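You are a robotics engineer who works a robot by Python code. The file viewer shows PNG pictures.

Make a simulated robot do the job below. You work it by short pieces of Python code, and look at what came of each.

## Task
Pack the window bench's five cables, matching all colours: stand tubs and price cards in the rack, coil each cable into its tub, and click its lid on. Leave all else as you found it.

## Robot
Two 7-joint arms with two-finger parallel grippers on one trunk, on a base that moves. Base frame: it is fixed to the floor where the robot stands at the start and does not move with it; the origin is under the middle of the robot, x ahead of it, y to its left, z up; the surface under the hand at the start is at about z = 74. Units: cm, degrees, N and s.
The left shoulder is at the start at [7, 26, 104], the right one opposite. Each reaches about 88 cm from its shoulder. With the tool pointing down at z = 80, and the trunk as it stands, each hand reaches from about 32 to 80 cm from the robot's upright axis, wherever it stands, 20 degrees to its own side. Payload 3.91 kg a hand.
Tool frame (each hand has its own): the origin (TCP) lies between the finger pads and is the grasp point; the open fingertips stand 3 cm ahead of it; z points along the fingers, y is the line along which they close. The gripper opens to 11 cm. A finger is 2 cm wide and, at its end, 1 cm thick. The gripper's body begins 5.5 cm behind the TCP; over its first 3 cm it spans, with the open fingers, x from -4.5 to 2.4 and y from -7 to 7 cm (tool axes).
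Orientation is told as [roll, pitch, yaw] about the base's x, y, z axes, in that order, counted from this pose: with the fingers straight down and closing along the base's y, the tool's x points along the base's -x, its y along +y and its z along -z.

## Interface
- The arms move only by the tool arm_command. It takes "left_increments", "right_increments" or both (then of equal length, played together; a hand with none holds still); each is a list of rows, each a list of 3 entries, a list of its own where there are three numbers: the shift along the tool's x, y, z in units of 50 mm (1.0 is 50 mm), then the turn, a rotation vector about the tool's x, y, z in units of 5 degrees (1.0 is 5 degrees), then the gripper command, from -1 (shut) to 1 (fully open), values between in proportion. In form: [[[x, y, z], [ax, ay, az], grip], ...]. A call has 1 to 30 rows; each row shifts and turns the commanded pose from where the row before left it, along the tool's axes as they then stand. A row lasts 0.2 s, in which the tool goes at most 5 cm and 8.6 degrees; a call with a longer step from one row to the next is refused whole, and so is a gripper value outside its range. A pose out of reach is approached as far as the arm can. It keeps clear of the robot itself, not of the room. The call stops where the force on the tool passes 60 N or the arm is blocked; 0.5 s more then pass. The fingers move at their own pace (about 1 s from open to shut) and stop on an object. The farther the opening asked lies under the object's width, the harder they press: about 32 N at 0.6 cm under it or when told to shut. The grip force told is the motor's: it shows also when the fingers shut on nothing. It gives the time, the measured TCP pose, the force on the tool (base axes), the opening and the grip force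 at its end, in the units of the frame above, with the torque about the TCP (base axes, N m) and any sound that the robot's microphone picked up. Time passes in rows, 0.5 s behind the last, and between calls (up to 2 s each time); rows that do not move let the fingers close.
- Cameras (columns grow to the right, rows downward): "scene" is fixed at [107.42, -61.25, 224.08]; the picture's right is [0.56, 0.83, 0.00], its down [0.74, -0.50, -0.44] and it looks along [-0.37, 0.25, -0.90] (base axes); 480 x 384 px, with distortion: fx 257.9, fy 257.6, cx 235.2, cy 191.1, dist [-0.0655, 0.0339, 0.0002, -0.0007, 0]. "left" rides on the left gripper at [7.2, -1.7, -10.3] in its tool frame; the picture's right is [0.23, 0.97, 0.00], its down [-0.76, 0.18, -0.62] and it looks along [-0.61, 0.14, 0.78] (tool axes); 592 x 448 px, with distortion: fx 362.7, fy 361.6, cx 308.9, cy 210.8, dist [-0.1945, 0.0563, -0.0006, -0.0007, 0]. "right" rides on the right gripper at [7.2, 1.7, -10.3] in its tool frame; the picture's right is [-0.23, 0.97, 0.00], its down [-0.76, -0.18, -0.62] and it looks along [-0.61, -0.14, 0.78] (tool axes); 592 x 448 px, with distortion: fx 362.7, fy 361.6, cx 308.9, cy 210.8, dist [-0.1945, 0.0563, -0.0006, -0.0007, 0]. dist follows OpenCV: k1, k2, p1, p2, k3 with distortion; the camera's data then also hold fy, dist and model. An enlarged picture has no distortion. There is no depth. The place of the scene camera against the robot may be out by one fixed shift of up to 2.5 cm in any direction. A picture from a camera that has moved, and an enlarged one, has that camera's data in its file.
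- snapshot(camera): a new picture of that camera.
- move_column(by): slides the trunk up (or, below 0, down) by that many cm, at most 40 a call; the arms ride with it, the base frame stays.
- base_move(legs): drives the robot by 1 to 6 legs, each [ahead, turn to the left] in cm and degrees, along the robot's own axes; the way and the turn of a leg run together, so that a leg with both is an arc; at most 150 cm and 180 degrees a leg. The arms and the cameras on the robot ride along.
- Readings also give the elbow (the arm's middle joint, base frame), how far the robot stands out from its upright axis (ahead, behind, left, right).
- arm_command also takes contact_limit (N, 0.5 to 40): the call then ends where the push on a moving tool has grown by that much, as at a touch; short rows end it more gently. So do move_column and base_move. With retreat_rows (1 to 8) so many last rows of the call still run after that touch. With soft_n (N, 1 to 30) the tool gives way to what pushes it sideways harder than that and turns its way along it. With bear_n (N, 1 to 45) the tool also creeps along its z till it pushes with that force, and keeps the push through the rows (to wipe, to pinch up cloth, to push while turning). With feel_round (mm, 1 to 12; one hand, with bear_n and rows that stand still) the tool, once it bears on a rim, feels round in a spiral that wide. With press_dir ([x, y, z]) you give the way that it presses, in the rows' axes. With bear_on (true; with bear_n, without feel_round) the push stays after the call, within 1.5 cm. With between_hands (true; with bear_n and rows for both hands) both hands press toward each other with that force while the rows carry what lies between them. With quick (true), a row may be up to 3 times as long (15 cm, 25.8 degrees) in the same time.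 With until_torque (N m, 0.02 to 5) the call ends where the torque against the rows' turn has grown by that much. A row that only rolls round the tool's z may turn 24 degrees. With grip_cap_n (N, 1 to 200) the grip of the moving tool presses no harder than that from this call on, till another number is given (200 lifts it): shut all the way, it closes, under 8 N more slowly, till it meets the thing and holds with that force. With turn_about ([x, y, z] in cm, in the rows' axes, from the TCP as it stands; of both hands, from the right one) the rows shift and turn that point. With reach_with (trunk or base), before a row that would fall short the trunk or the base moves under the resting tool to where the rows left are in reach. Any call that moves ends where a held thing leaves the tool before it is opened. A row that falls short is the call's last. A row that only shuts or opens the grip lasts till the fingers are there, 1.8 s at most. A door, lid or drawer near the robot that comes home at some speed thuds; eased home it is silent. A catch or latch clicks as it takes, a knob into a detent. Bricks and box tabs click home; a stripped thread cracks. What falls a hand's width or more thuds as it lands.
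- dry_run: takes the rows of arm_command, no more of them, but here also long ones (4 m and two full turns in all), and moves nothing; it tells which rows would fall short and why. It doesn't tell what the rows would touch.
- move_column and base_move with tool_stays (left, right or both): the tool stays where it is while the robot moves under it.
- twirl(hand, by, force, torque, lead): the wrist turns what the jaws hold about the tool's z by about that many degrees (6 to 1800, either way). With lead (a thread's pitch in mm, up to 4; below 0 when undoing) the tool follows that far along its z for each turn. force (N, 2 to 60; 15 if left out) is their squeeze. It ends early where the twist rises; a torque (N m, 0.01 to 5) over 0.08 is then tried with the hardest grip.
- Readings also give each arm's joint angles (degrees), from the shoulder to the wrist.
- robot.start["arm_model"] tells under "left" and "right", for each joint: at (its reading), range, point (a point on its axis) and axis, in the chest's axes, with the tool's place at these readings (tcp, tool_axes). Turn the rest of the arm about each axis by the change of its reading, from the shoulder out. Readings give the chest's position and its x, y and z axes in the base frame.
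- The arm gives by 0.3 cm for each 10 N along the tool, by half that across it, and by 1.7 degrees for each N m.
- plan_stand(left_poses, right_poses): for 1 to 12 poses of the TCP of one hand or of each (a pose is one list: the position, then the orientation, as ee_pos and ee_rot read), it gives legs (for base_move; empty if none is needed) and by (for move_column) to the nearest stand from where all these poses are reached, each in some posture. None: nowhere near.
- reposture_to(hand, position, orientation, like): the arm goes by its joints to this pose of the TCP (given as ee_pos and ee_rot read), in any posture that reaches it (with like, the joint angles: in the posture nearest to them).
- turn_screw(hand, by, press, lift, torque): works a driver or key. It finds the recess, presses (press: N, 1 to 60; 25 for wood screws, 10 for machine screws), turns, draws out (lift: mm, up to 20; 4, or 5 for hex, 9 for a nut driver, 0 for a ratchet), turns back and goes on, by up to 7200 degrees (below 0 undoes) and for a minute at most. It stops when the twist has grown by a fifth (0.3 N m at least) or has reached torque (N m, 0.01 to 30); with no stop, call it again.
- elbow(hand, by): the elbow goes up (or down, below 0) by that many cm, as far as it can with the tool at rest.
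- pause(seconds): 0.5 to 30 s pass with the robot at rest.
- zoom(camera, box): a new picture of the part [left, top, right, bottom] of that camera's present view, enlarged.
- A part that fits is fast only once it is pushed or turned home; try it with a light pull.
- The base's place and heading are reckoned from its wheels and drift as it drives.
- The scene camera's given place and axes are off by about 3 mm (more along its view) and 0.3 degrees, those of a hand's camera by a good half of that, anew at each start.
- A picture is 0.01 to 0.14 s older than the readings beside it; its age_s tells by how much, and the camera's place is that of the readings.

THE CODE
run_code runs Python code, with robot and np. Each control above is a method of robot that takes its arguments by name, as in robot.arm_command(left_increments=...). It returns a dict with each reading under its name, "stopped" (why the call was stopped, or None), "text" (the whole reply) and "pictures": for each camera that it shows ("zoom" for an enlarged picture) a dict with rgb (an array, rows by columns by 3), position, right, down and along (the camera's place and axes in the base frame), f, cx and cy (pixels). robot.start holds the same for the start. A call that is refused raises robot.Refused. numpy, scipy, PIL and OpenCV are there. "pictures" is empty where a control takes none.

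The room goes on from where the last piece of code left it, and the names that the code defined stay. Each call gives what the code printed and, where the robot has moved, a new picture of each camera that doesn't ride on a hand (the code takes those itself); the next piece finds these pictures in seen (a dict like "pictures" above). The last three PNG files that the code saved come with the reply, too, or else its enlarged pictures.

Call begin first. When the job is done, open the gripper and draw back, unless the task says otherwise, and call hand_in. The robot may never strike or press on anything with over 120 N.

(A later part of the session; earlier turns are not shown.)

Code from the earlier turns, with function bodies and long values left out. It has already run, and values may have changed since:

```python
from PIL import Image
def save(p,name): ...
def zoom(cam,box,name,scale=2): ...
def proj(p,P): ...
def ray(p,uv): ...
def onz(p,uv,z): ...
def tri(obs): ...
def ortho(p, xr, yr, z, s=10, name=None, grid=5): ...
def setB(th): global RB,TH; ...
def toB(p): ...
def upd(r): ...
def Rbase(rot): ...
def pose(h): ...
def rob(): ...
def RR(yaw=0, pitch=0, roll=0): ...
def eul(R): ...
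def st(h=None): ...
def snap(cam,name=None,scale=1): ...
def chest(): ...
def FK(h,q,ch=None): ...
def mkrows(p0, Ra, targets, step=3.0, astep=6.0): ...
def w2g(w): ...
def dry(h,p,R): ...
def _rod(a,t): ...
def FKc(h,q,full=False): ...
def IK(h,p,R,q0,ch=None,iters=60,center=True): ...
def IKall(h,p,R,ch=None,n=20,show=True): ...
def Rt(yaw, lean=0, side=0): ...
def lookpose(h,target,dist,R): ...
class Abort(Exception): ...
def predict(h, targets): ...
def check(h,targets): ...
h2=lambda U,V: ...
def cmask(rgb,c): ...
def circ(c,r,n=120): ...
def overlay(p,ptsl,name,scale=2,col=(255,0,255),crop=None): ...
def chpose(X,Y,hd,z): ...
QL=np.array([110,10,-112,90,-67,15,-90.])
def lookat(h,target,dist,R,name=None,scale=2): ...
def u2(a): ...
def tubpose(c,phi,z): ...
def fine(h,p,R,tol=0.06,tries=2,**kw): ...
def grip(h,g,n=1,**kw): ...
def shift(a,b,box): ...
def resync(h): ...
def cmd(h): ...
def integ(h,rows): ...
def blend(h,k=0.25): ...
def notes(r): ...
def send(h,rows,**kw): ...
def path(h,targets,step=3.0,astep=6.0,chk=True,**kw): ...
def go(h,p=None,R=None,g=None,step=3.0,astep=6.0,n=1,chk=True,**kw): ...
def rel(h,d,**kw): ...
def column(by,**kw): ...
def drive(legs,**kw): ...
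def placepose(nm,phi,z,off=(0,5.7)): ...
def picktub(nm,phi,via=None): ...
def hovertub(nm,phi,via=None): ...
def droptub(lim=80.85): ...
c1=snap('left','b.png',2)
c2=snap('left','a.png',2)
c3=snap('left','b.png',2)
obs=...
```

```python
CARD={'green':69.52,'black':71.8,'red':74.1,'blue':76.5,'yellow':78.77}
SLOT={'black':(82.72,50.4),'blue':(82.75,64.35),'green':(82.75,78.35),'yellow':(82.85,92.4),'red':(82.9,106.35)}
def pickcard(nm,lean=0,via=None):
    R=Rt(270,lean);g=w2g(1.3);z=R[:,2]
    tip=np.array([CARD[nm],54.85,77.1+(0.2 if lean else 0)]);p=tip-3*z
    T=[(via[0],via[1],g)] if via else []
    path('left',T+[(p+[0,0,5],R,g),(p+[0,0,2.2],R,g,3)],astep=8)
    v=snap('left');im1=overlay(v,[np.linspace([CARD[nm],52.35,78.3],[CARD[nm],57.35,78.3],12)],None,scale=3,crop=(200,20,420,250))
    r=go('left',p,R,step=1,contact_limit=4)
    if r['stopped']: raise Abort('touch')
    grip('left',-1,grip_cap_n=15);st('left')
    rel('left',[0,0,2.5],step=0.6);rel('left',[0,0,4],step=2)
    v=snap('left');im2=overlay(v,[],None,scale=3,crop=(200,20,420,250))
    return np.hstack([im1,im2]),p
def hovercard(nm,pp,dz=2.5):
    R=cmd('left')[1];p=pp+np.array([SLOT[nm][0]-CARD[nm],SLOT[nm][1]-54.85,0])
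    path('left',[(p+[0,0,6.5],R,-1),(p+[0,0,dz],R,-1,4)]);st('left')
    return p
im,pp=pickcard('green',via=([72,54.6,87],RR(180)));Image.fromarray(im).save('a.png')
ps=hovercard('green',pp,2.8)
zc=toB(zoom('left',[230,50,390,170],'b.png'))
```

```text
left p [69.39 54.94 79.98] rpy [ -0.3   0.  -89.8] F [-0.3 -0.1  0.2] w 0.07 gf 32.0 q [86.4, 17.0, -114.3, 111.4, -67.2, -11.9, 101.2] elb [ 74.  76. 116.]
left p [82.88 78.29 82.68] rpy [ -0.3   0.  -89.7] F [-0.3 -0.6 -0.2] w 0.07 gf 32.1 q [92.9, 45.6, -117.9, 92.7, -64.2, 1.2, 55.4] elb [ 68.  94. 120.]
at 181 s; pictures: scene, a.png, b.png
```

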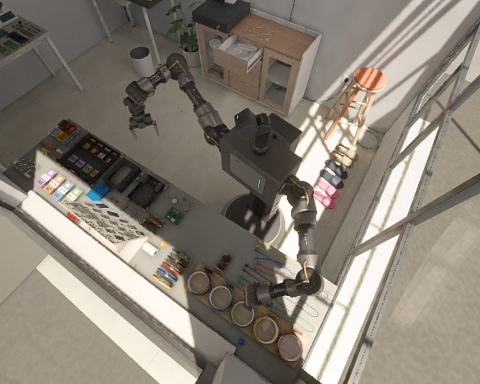

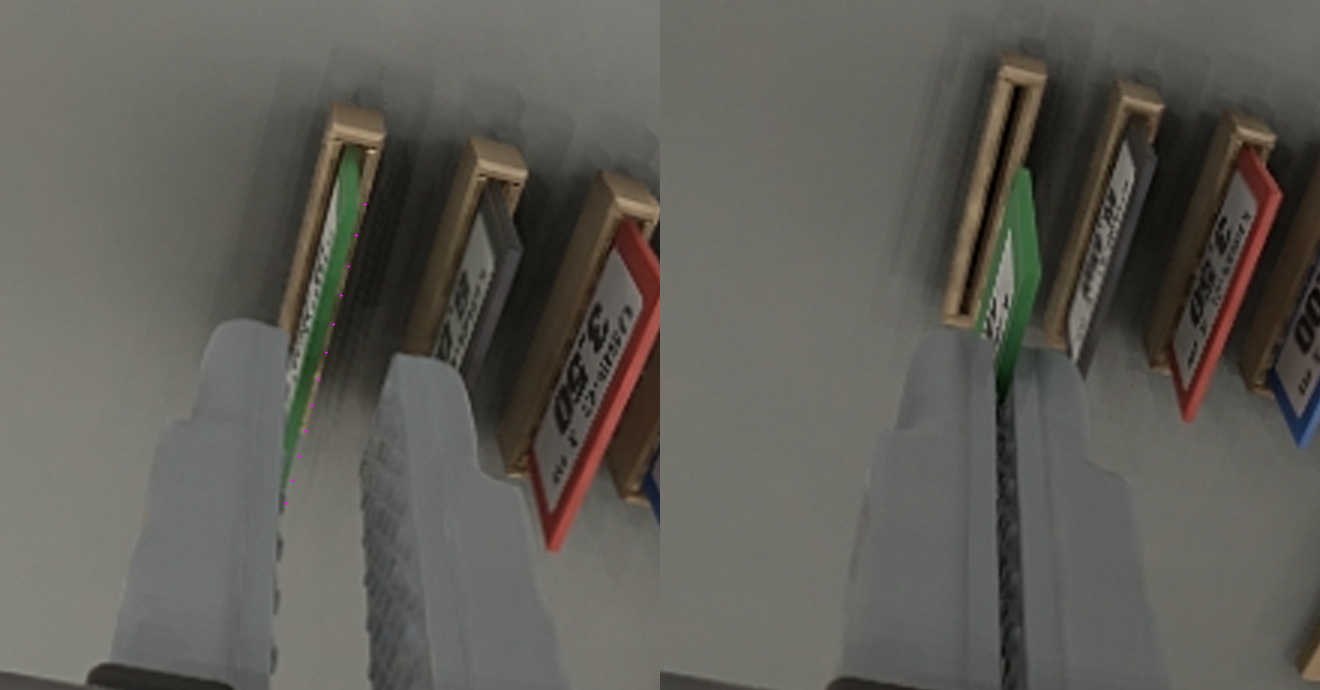

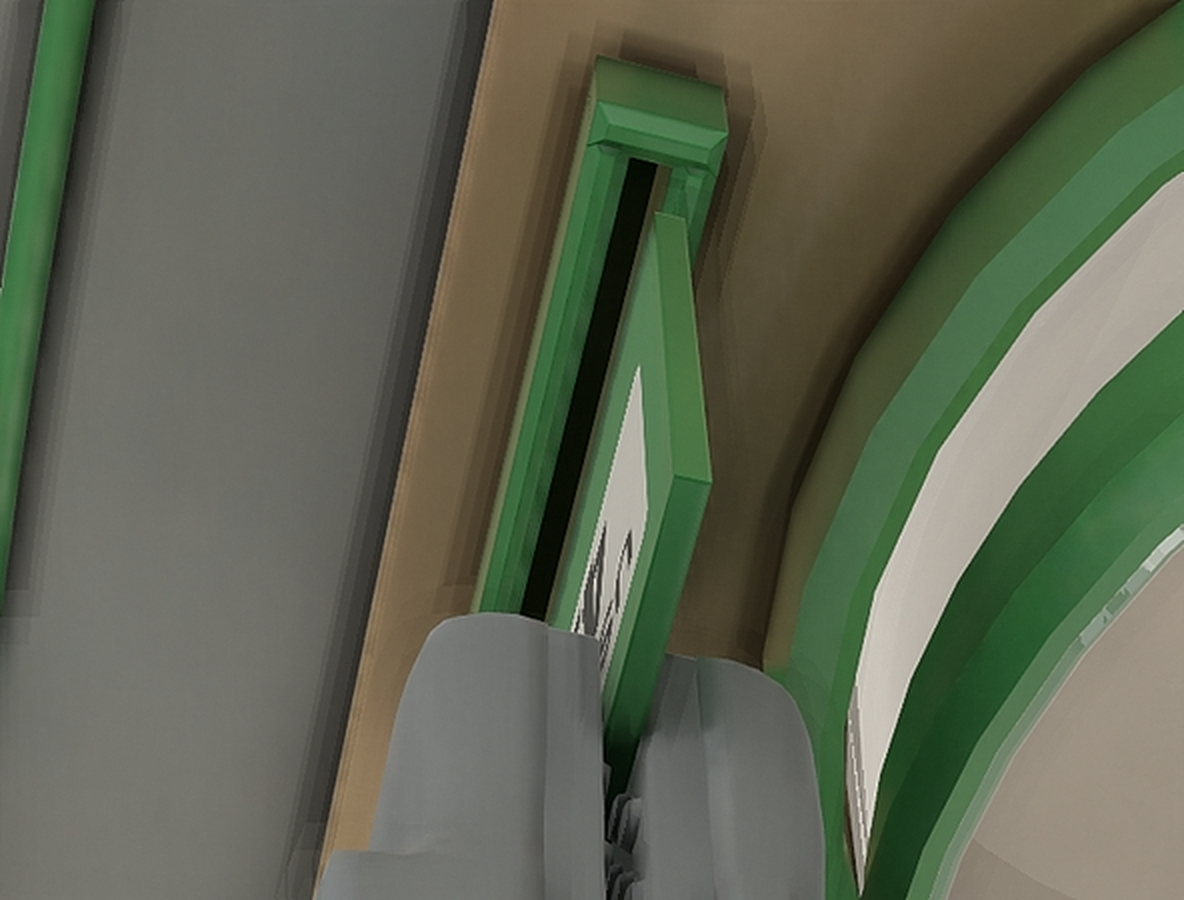

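```python
zc['rgb'].shape
P,Rr=pose('left')
for z in (80.8,81.0):print('top',onz(zc,h2(692,480),z))
for z in (76.2,76.4,76.8,77.2):print('bottom',onz(zc,h2(670,214),z))
for z in (75.1,75.3):print('slot ridge end',onz(zc,h2(660,135),z),'L ridge',onz(zc,h2(607,125),z),'R ridge',onz(zc,h2(712,150),z), 'L far',onz(zc,h2(497,610),z))
print(P,zc['position'])
```

```text
top [[83.00035432 80.63207536 80.8       ]]
top [[82.97340894 80.71267314 81.        ]]
bottom [[83.01995876 80.48777306 76.2       ]]
bottom [[83.0001494  80.54804448 76.4       ]]
bottom [[82.96053068 80.66858733 76.8       ]]
bottom [[82.92091196 80.78913017 77.2       ]]
slot ridge end [[82.93159231 80.64785441 75.1       ]] L ridge [[82.56716249 80.62770343 75.1       ]] R ridge [[83.29958778 80.6349065  75.1       ]] L far [[82.58787563 76.98578202 75.1       ]]
slot ridge end [[82.91398516 80.70263952 75.3       ]] L ridge [[82.55362263 80.68271344 75.3       ]] R ridge [[83.27787354 80.68983612 75.3       ]] L far [[82.5741046  77.08143847 75.3       ]]
[82.88301511 78.28682077 82.68      ] [81.35399151 85.55659978 93.02      ]
at 181 s; pictures: none, as the robot has not moved
```

```python
rel('left',[-0.07,-0.2,0],n=2)
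rel('left',[0,0,-2.6],step=0.25,contact_limit=3);st('left')
zc2=toB(zoom('left',[230,50,390,170],'b.png'))
```

```text
>> stopped in row 5 (left hand): the force on the tool changed by as much as was asked; the commanded pose now lies on the row's line, as far along as the tool got
  STOPPED stopped in row 5 (left hand): the force on the tool changed by as much as was asked; the commanded pose now lies on the row's line, as far along as the tool got
left p [82.76 78.11 82.02] rpy [ -0.3   0.  -89.7] F [-0.1 -0.7  0.3] w 0.07 gf 32.0 q [91.8, 45.1, -117.7, 92.1, -63.6, 0.6, 55.3] elb [ 68.  93. 119.]
at 183 s; pictures: scene, b.png
```

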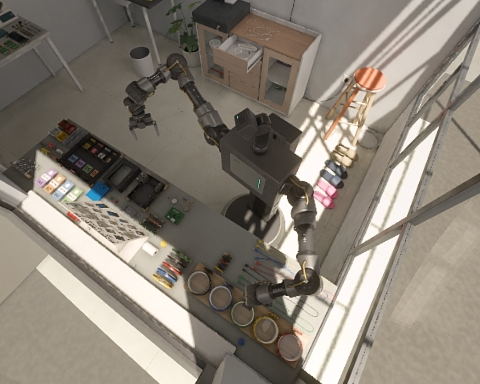

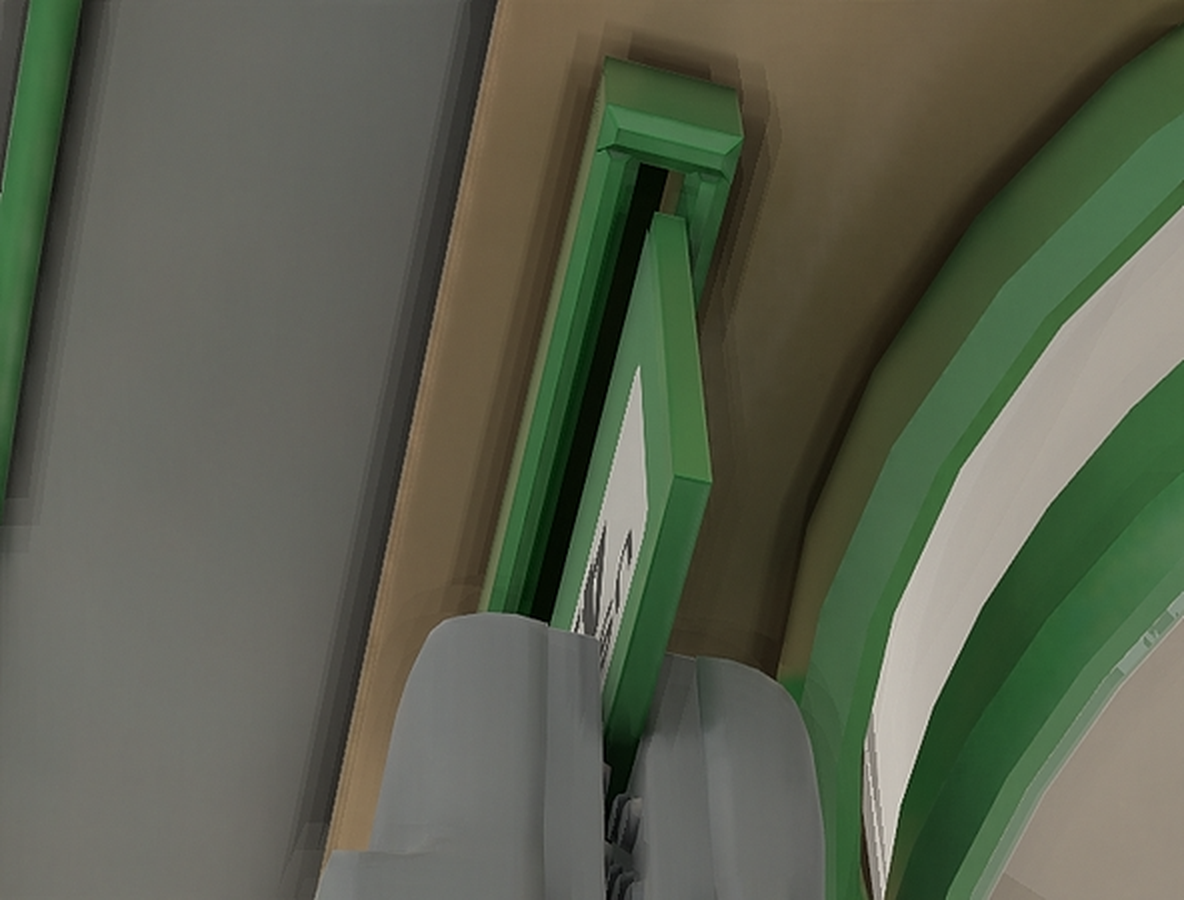

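```python
rel('left',[-0.11,0.14,0.1],n=2)
zc2=toB(zoom('left',[230,50,390,170],'a.png'))
rel('left',[0,0,-2.0],step=0.25,contact_limit=4);st('left')
zc2=toB(zoom('left',[230,50,390,170],'b.png'))
```

```text
>> stopped in row 7 (left hand): the force on the tool changed by as much as was asked; the commanded pose now lies on the row's line, as far along as the tool got
  STOPPED stopped in row 7 (left hand): the force on the tool changed by as much as was asked; the commanded pose now lies on the row's line, as far along as the tool got
left p [82.74 78.32 80.76] rpy [ -0.3   0.  -89.7] F [0.1 0.4 0.5] w 0.07 gf 32.0 q [90.3, 45.1, -117.7, 91.4, -62.6, -0.1, 54.7] elb [ 69.  93. 118.]
at 185 s; pictures: scene, a.png, b.png
```

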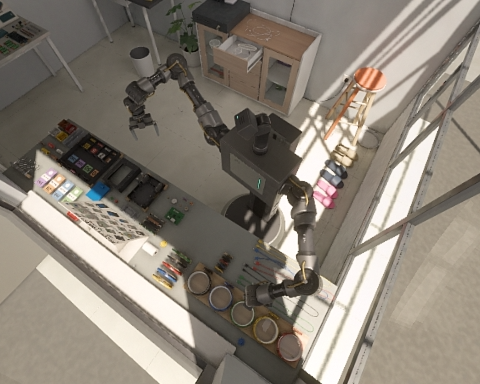

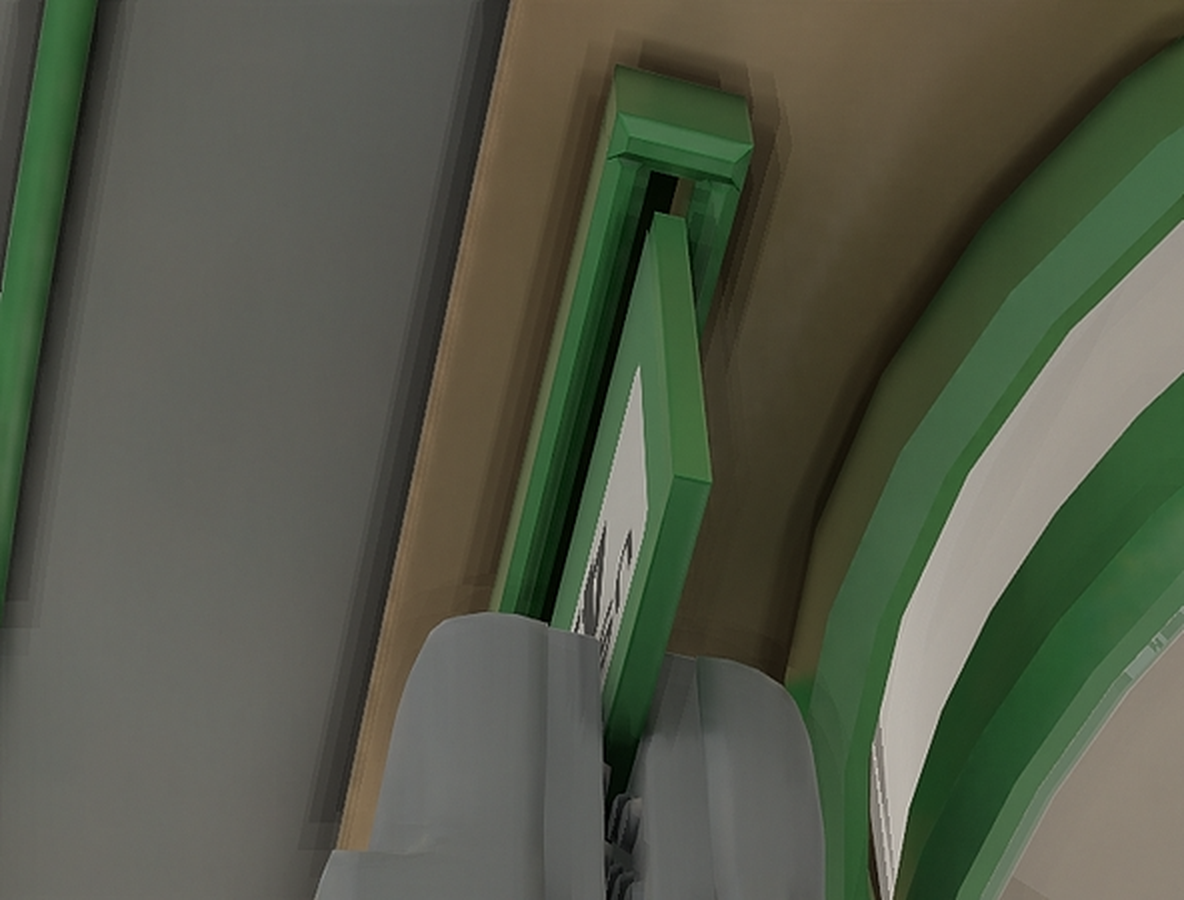

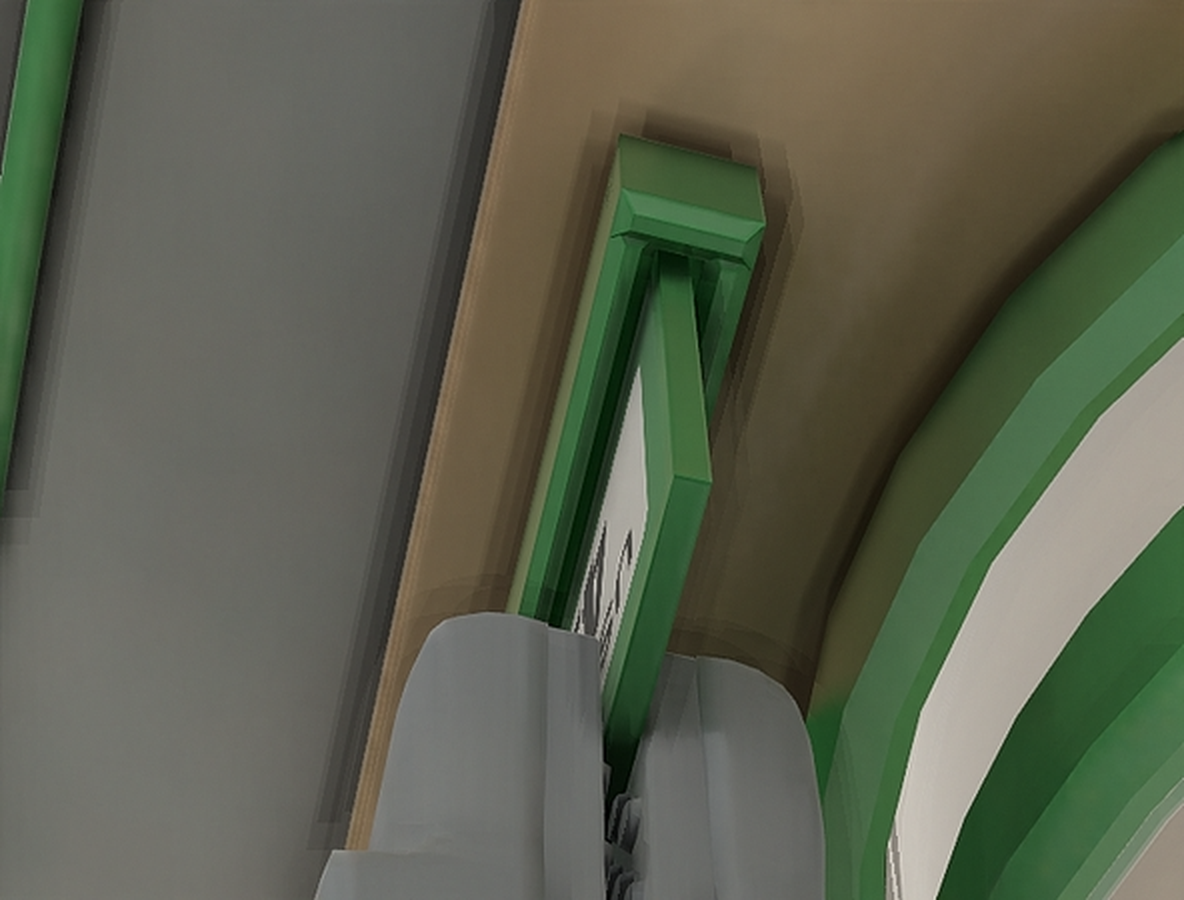

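```python
def relcard():
    grip('left',w2g(1.0),n=1);rel('left',[0,0,6],step=1.5)
    return overlay(snap('left'),[],None,scale=3,crop=(200,0,420,230))
a=relcard()
im,pp=pickcard('black');Image.fromarray(np.hstack([a,im])).save('a.png')
ps=hovercard('black',pp,2.35)
zc=toB(zoom('left',[230,50,390,170],'b.png'))
```

```text
left p [71.81 54.87 80.09] rpy [ -0.2  -0.1 -90.3] F [-0.2 -0.   0.6] w 0.1 gf 32.0 q [87.6, 17.4, -114.1, 107.5, -66.9, -9.2, 96.8] elb [ 74.  76. 116.]
left p [82.71 50.43 82.58] rpy [  0.1   0.1 -90.3] F [-0.9 -0.1  0.3] w 0.09 gf 31.7 q [91.2, 9.1, -114.5, 80.0, -66.3, 5.2, 79.9] elb [ 75.  71. 118.]
at 197 s; pictures: scene, a.png, b.png
```

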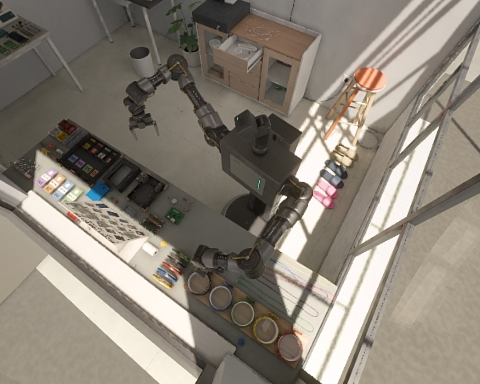

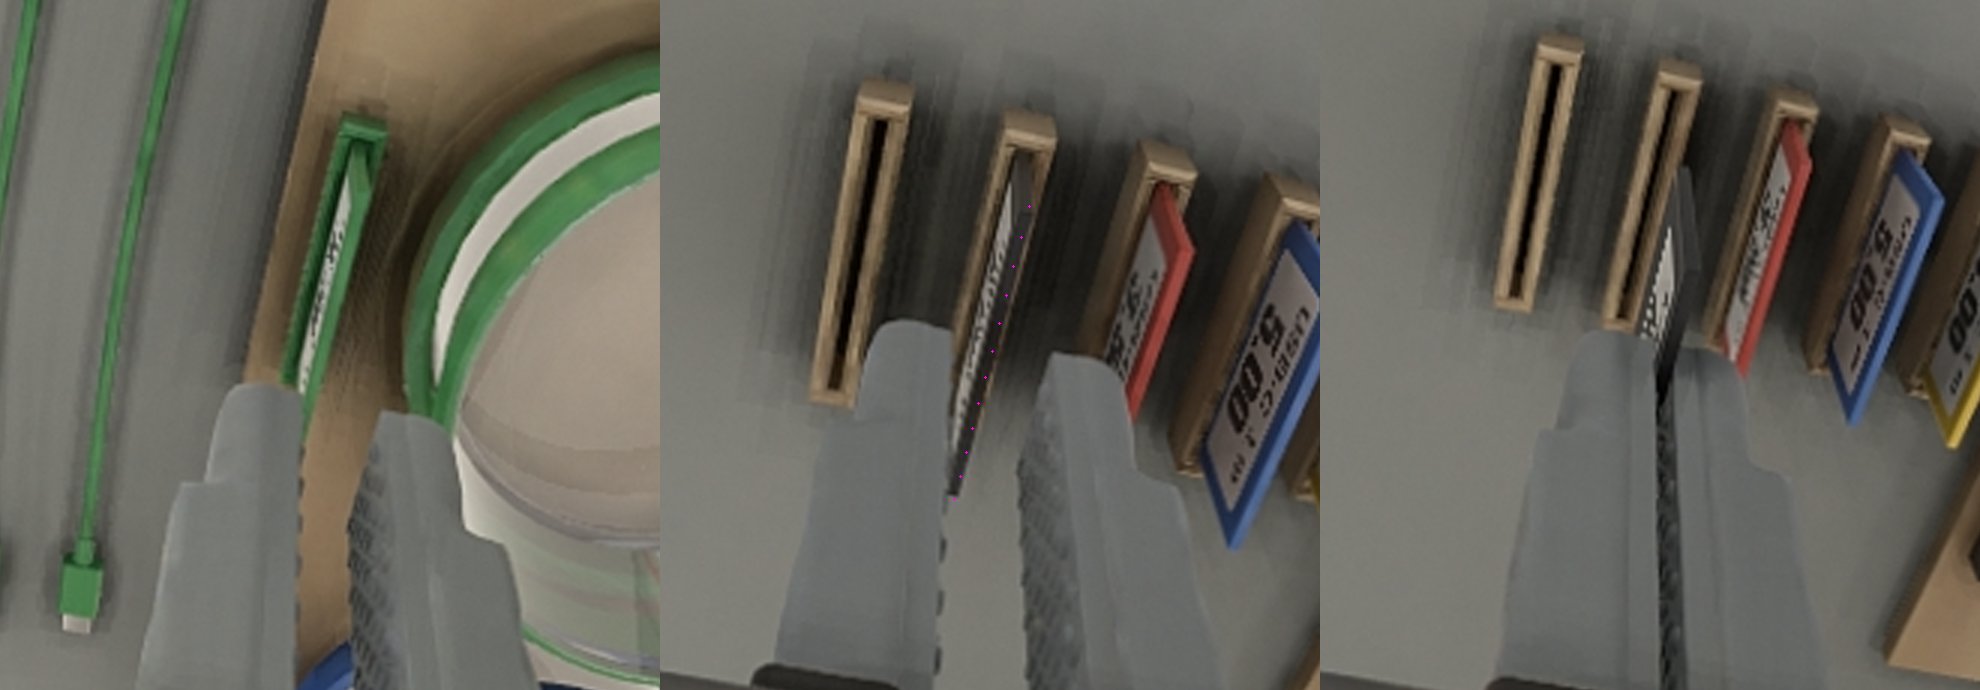

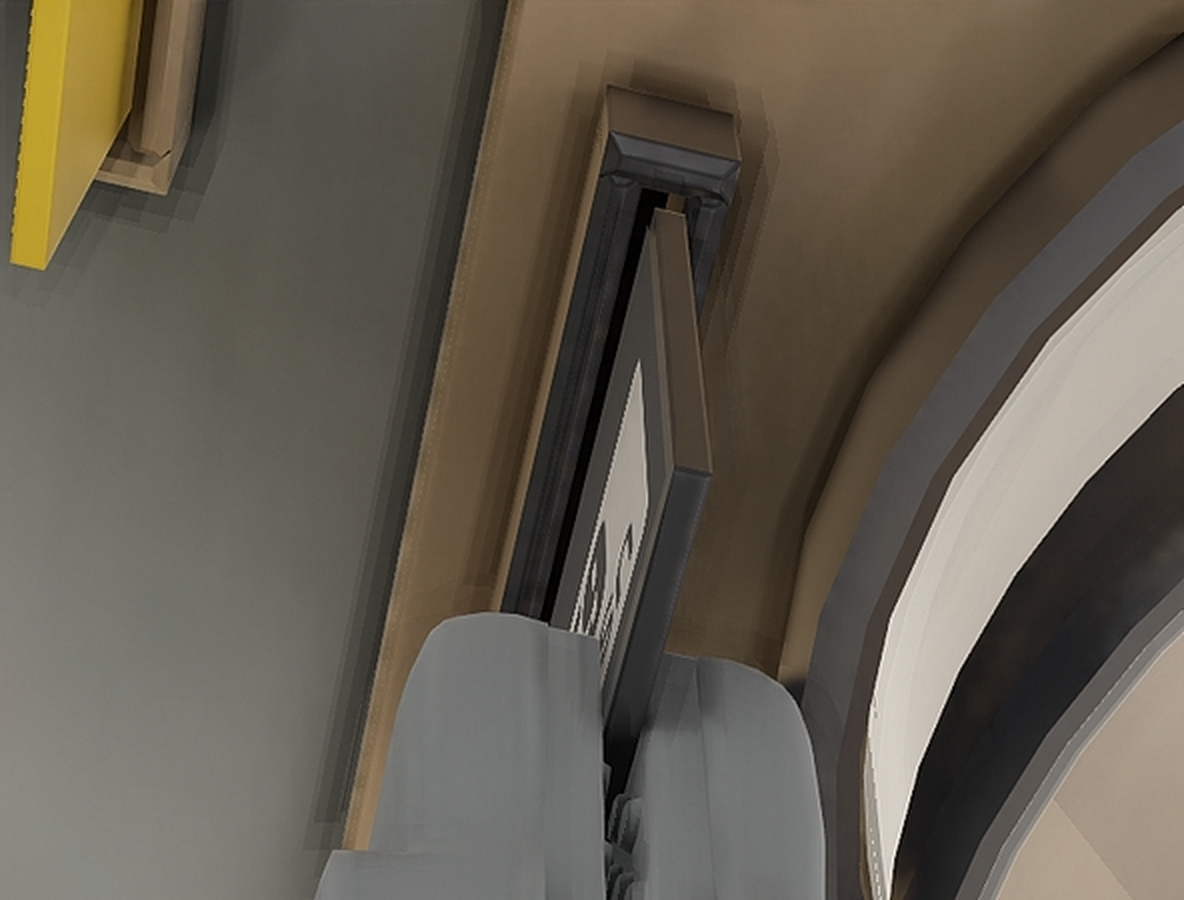

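```python
def cardoff(z,slotpx,cardpx,dz):
    return (onz(z,h2(*slotpx),75.5)[0]-onz(z,h2(*cardpx),73.65+dz)[0])[:2]
print(cardoff(zc,(672,171),(670,210),2.45))
def insert(dx,dy,zpick,dzmax=2.2):
    rel('left',[dx,dy,0],n=2)
    rel('left',[0,0,-dzmax],step=0.25,contact_limit=4);st('left')
    z=pose('left')[0][2];print('above pick',z-zpick)
    zoom('left',[230,50,390,170],'c.png',1)
    if z-zpick>1.15: raise Abort('card high')
insert(-0.02,-0.23,80.09)
a=relcard()
im,pp=pickcard('blue');Image.fromarray(np.hstack([a,im])).save('a.png')
ps=hovercard('blue',pp,2.35)
zc=toB(zoom('left',[230,50,390,170],'b.png'))
```

```text
[0.01449154 0.06867878]
  >> stopped in row 4 (left hand): the force on the tool changed by as much as was asked; the commanded pose now lies on the row's line, as far along as the tool got
  STOPPED stopped in row 4 (left hand): the force on the tool changed by as much as was asked; the commanded pose now lies on the row's line, as far along as the tool got
left p [82.65 50.2  82.04] rpy [  0.1   0.  -90.3] F [-0.8 -0.3  0. ] w 0.09 gf 31.8 q [90.5, 8.6, -114.6, 79.0, -66.0, 4.9, 79.5] elb [ 74.  70. 118.]
above pick 1.9500000000000028
Traceback (most recent call last):
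  File "code39", line 11, in <module>
    insert(-0.02,-0.23,80.09)
    ~~~~~~^^^^^^^^^^^^^^^^^^^
  File "code39", line 10, in insert
    if z-zpick>1.15: raise Abort('card high')
                     ^^^^^^^^^^^^^^^^^^^^^^^^
Abort: card high
at 199 s; pictures: scene, c.png
```

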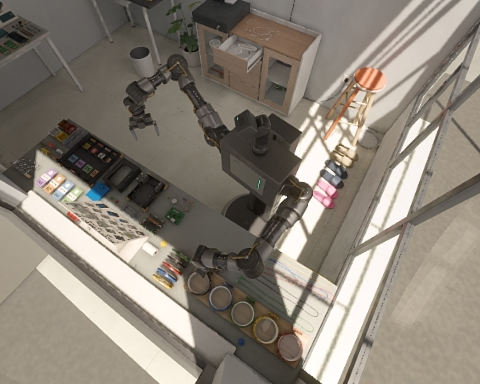

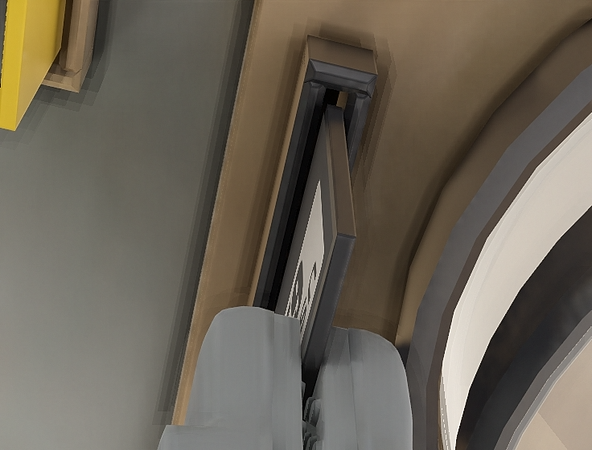

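```python
def insert(dx,dy,zpick,lim=5,up=0):
    rel('left',[dx,dy,up],n=2)
    d=cmd('left')[0][2]-zpick-0.3
    rel('left',[0,0,-d],step=0.25,contact_limit=lim);st('left')
    z=pose('left')[0][2];print('above pick',z-zpick)
    zoom('left',[230,50,390,170],'c.png',2 if z-zpick>1.15 else 1)
    if z-zpick>1.15: raise Abort('card high')
insert(0,0.11,80.09,up=0.1)
a=relcard()
im,pp=pickcard('blue');Image.fromarray(np.hstack([a,im])).save('a.png')
ps=hovercard('blue',pp,2.2)
zc=toB(zoom('left',[230,50,390,170],'b.png'))
```

```text
>> stopped in row 7 (left hand): the force on the tool changed by as much as was asked; the commanded pose now lies on the row's line, as far along as the tool got
  STOPPED stopped in row 7 (left hand): the force on the tool changed by as much as was asked; the commanded pose now lies on the row's line, as far along as the tool got
left p [82.69 50.25 80.87] rpy [  0.1   0.  -90.3] F [-0.1 -0.3  0.4] w 0.09 gf 31.7 q [89.3, 8.3, -114.9, 77.9, -65.4, 4.3, 78.7] elb [ 74.  70. 117.]
above pick 0.7800000000000011
left p [76.49 54.9  80.21] rpy [ -0.   -0.2 -89.9] F [0.3 0.5 0.8] w 0.13 gf 15.4 q [87.1, 17.6, -112.6, 97.3, -66.8, -5.6, 87.7] elb [ 74.  76. 116.]
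left p [82.82 64.26 82.16] rpy [ -0.2   0.2 -90. ] F [-0.4 -0.6  0.4] w 0.13 gf 15.6 q [91.7, 28.0, -116.2, 91.6, -64.8, 0.9, 71.9] elb [ 73.  83. 119.]
at 212 s; pictures: scene, c.png, a.png, b.png
```

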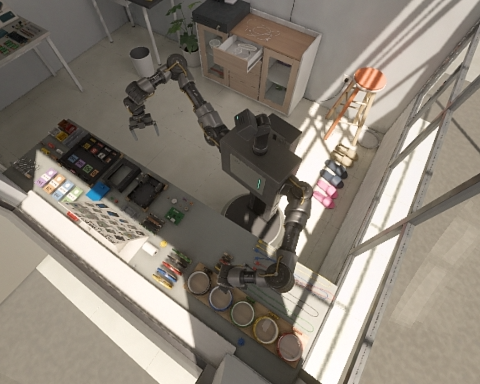

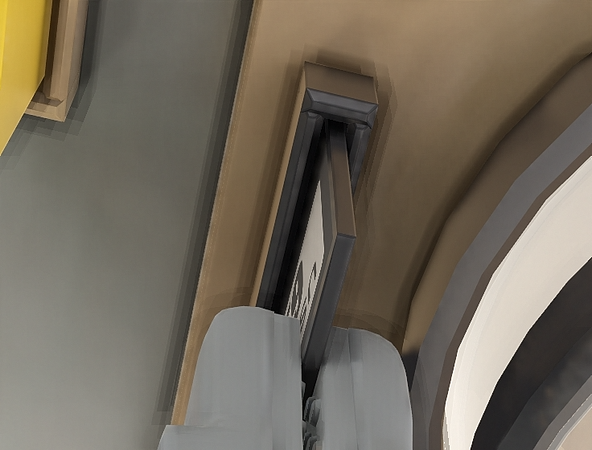

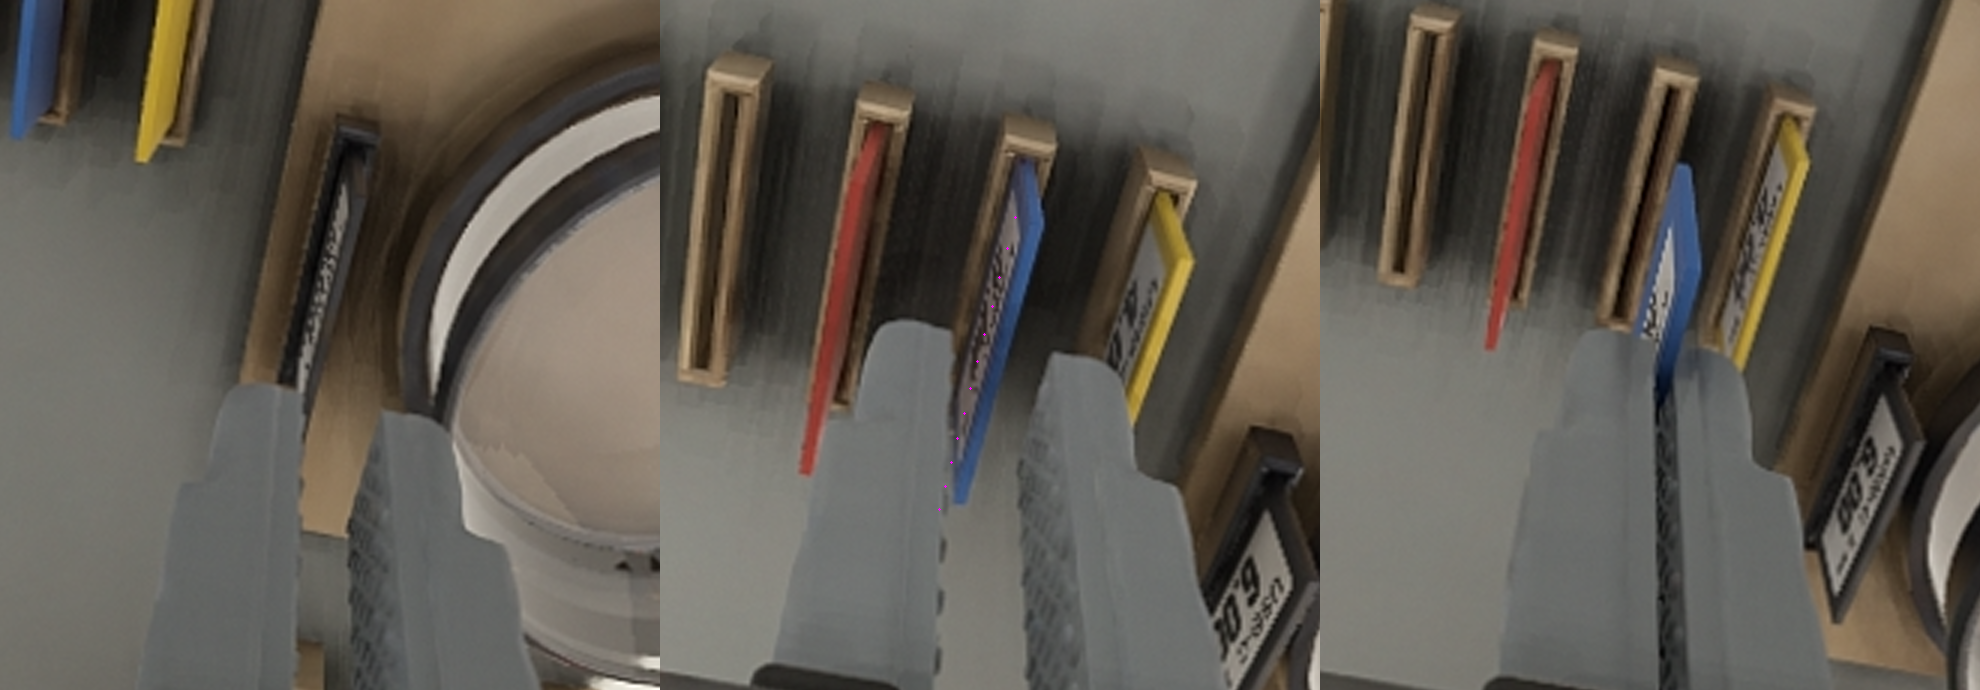

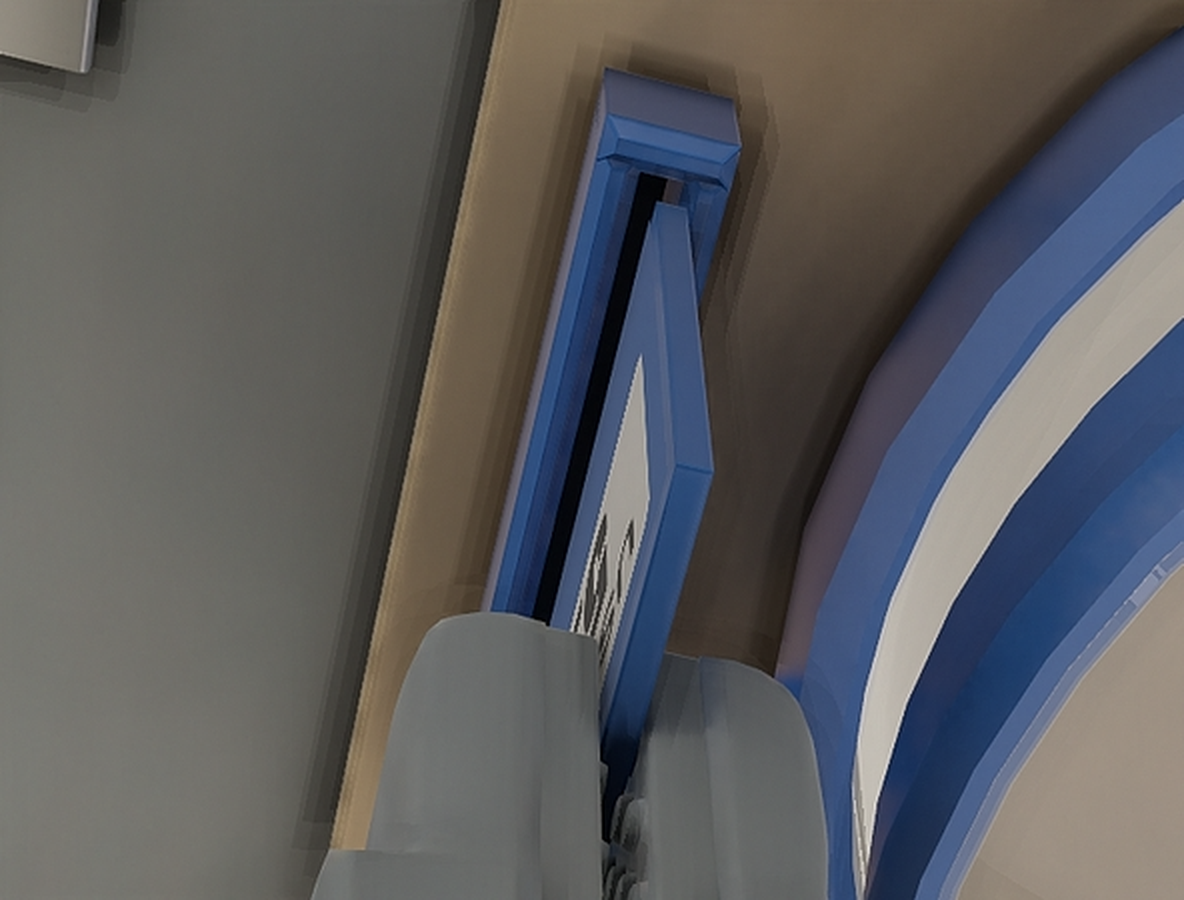

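```python
insert(-0.1,0.0,80.15)
a=relcard()
im,pp=pickcard('yellow');Image.fromarray(np.hstack([a,im])).save('a.png')
ps=hovercard('yellow',pp,2.25)
zc=toB(zoom('left',[230,50,390,170],'b.png'))
```

```text
>> stopped in row 8 (left hand): the force on the tool changed by as much as was asked; the commanded pose now lies on the row's line, as far along as the tool got
  STOPPED stopped in row 8 (left hand): the force on the tool changed by as much as was asked; the commanded pose now lies on the row's line, as far along as the tool got
left p [82.74 64.26 80.9 ] rpy [ -0.1   0.2 -89.9] F [0.2 0.2 0.7] w 0.13 gf 15.3 q [90.1, 27.9, -116.4, 90.6, -63.9, -0.2, 71.3] elb [ 73.  83. 118.]
above pick 0.75
left p [78.79 55.06 80.22] rpy [  0.5  -0.1 -89.9] F [3.9 1.2 0.3] w 0.09 gf 31.7 q [88.2, 17.3, -113.1, 93.3, -66.3, -3.6, 84.3] elb [ 74.  76. 116.]
left p [82.77 92.43 82.44] rpy [  0.1   0.1 -89.8] F [0.6 1.4 5.8] w 0.07 gf 32.1 q [97.5, 57.8, -124.4, 84.3, -62.3, 6.7, 35.4] elb [ 63. 100. 119.]
at 227 s; pictures: scene, c.png, a.png, b.png
```

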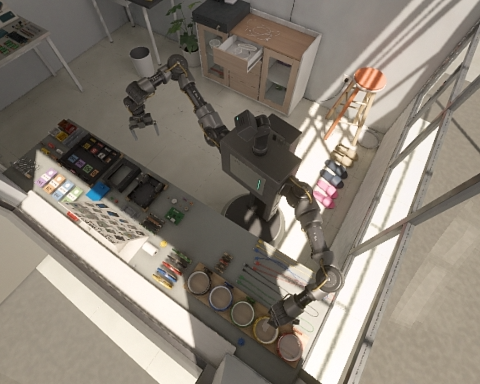

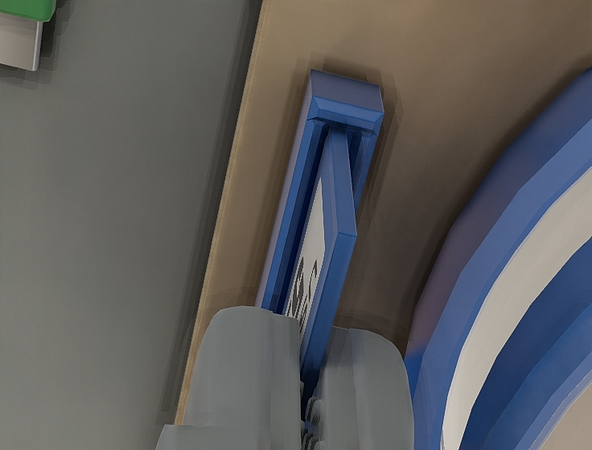

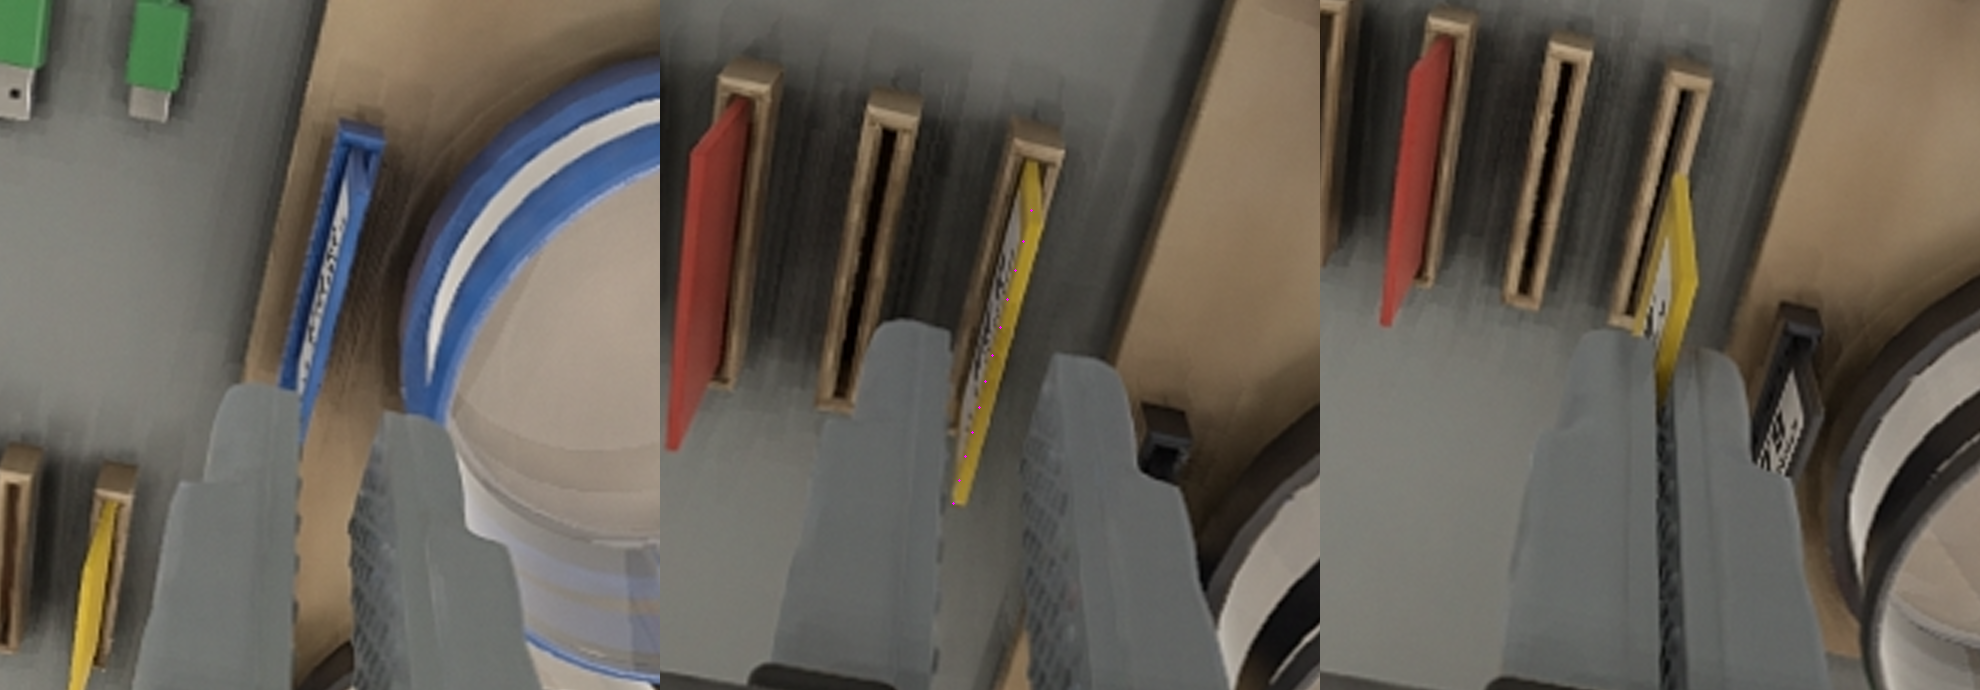

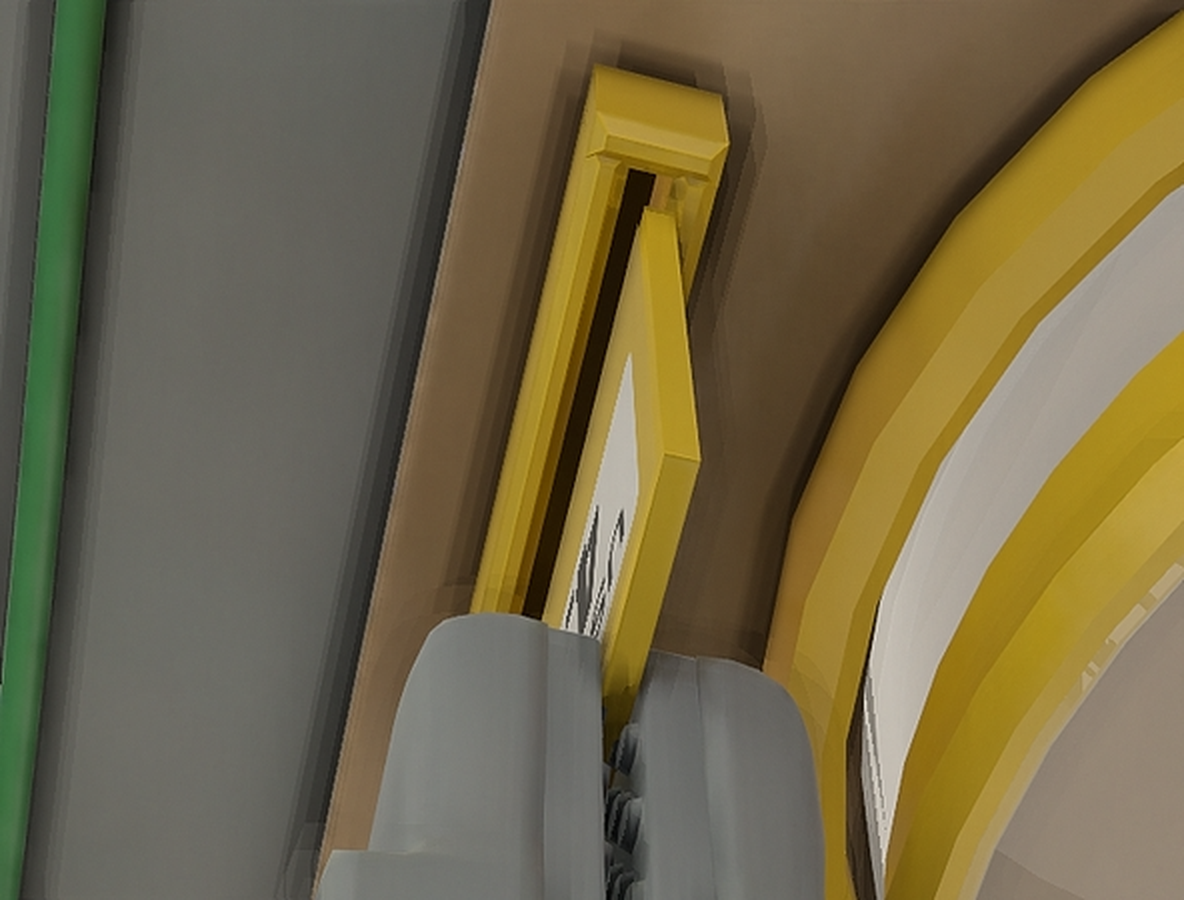

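```python
rel('left',[0,0,0.3],n=2);st('left')
insert(-0.09,0.1,80.5)
```

```text
left p [82.97 92.48 82.54] rpy [ -0.1   0.  -89.8] F [-0.4 -0.4  0. ] w 0.07 gf 32.1 q [97.6, 57.8, -124.4, 84.1, -62.6, 6.9, 35.3] elb [ 63. 100. 120.]
  >> stopped in row 7 (left hand): the force on the tool changed by as much as was asked; the commanded pose now lies on the row's line, as far along as the tool got
  STOPPED stopped in row 7 (left hand): the force on the tool changed by as much as was asked; the commanded pose now lies on the row's line, as far along as the tool got
left p [82.63 92.55 81.43] rpy [  0.    0.  -89.8] F [-0.9 -0.2  0.5] w 0.07 gf 32.2 q [95.9, 57.6, -124.2, 83.5, -61.3, 6.3, 35.0] elb [ 63. 100. 119.]
above pick 0.9300000000000068
at 230 s; pictures: scene, c.png
```

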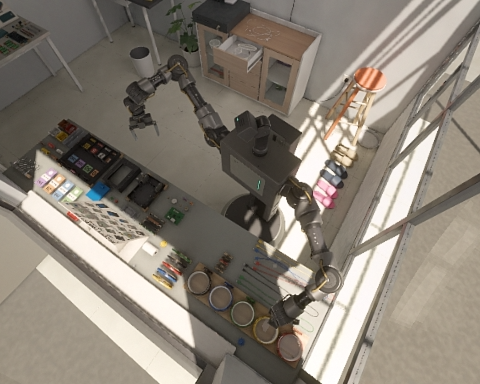

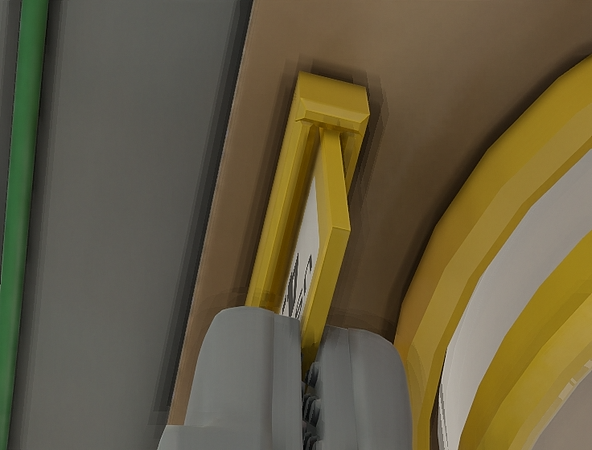

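```python
a=relcard()
def pickcard(nm,lean=0,via=None,zt=77.0):
    R=Rt(270,lean);g=w2g(1.3);z=R[:,2]
    tip=np.array([CARD[nm],54.85,zt]);p=tip-3*z
    T=[(via[0],via[1],g)] if via else []
    path('left',T+[(p+[0,0,6],R,g),(p+[0,0,2.2],R,g,3)],astep=8)
    v=snap('left');im1=overlay(v,[np.linspace([CARD[nm],52.35,78.3],[CARD[nm],57.35,78.3],12)],None,scale=3,crop=(200,20,420,250))
    r=go('left',p,R,step=1,contact_limit=4)
    if r['stopped']: raise Abort('touch')
    grip('left',-1,grip_cap_n=32);st('left')
    rel('left',[0,0,2.5],step=0.6);rel('left',[0,0,4],step=2)
    v=snap('left');im2=overlay(v,[],None,scale=3,crop=(200,20,420,250))
    return np.hstack([im1,im2]),p
im,pp=pickcard('red',15,zt=76.9);Image.fromarray(np.hstack([a,im])).save('a.png')
ps=hovercard('red',pp,2.5);print(pp)
zc=toB(zoom('left',[230,50,390,170],'b.png'))
```

```text
left p [73.99 54.02 79.83] rpy [  0.2  14.9 -90. ] F [2.7 0.9 0.2] w 0.07 gf 31.3 q [92.5, 2.0, -125.9, 94.3, -68.8, 2.3, 99.5] elb [ 74.  66. 119.]
left p [ 82.91 105.63  82.29] rpy [  0.   15.  -90.1] F [-1.5 -1.4  4.1] w 0.06 gf 31.9 q [93.8, 59.4, -126.3, 69.3, -64.7, -1.1, 20.6] elb [ 62. 101. 119.]
[74.1        54.07354286 79.79777748]
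at 244 s; pictures: scene, a.png, b.png
```

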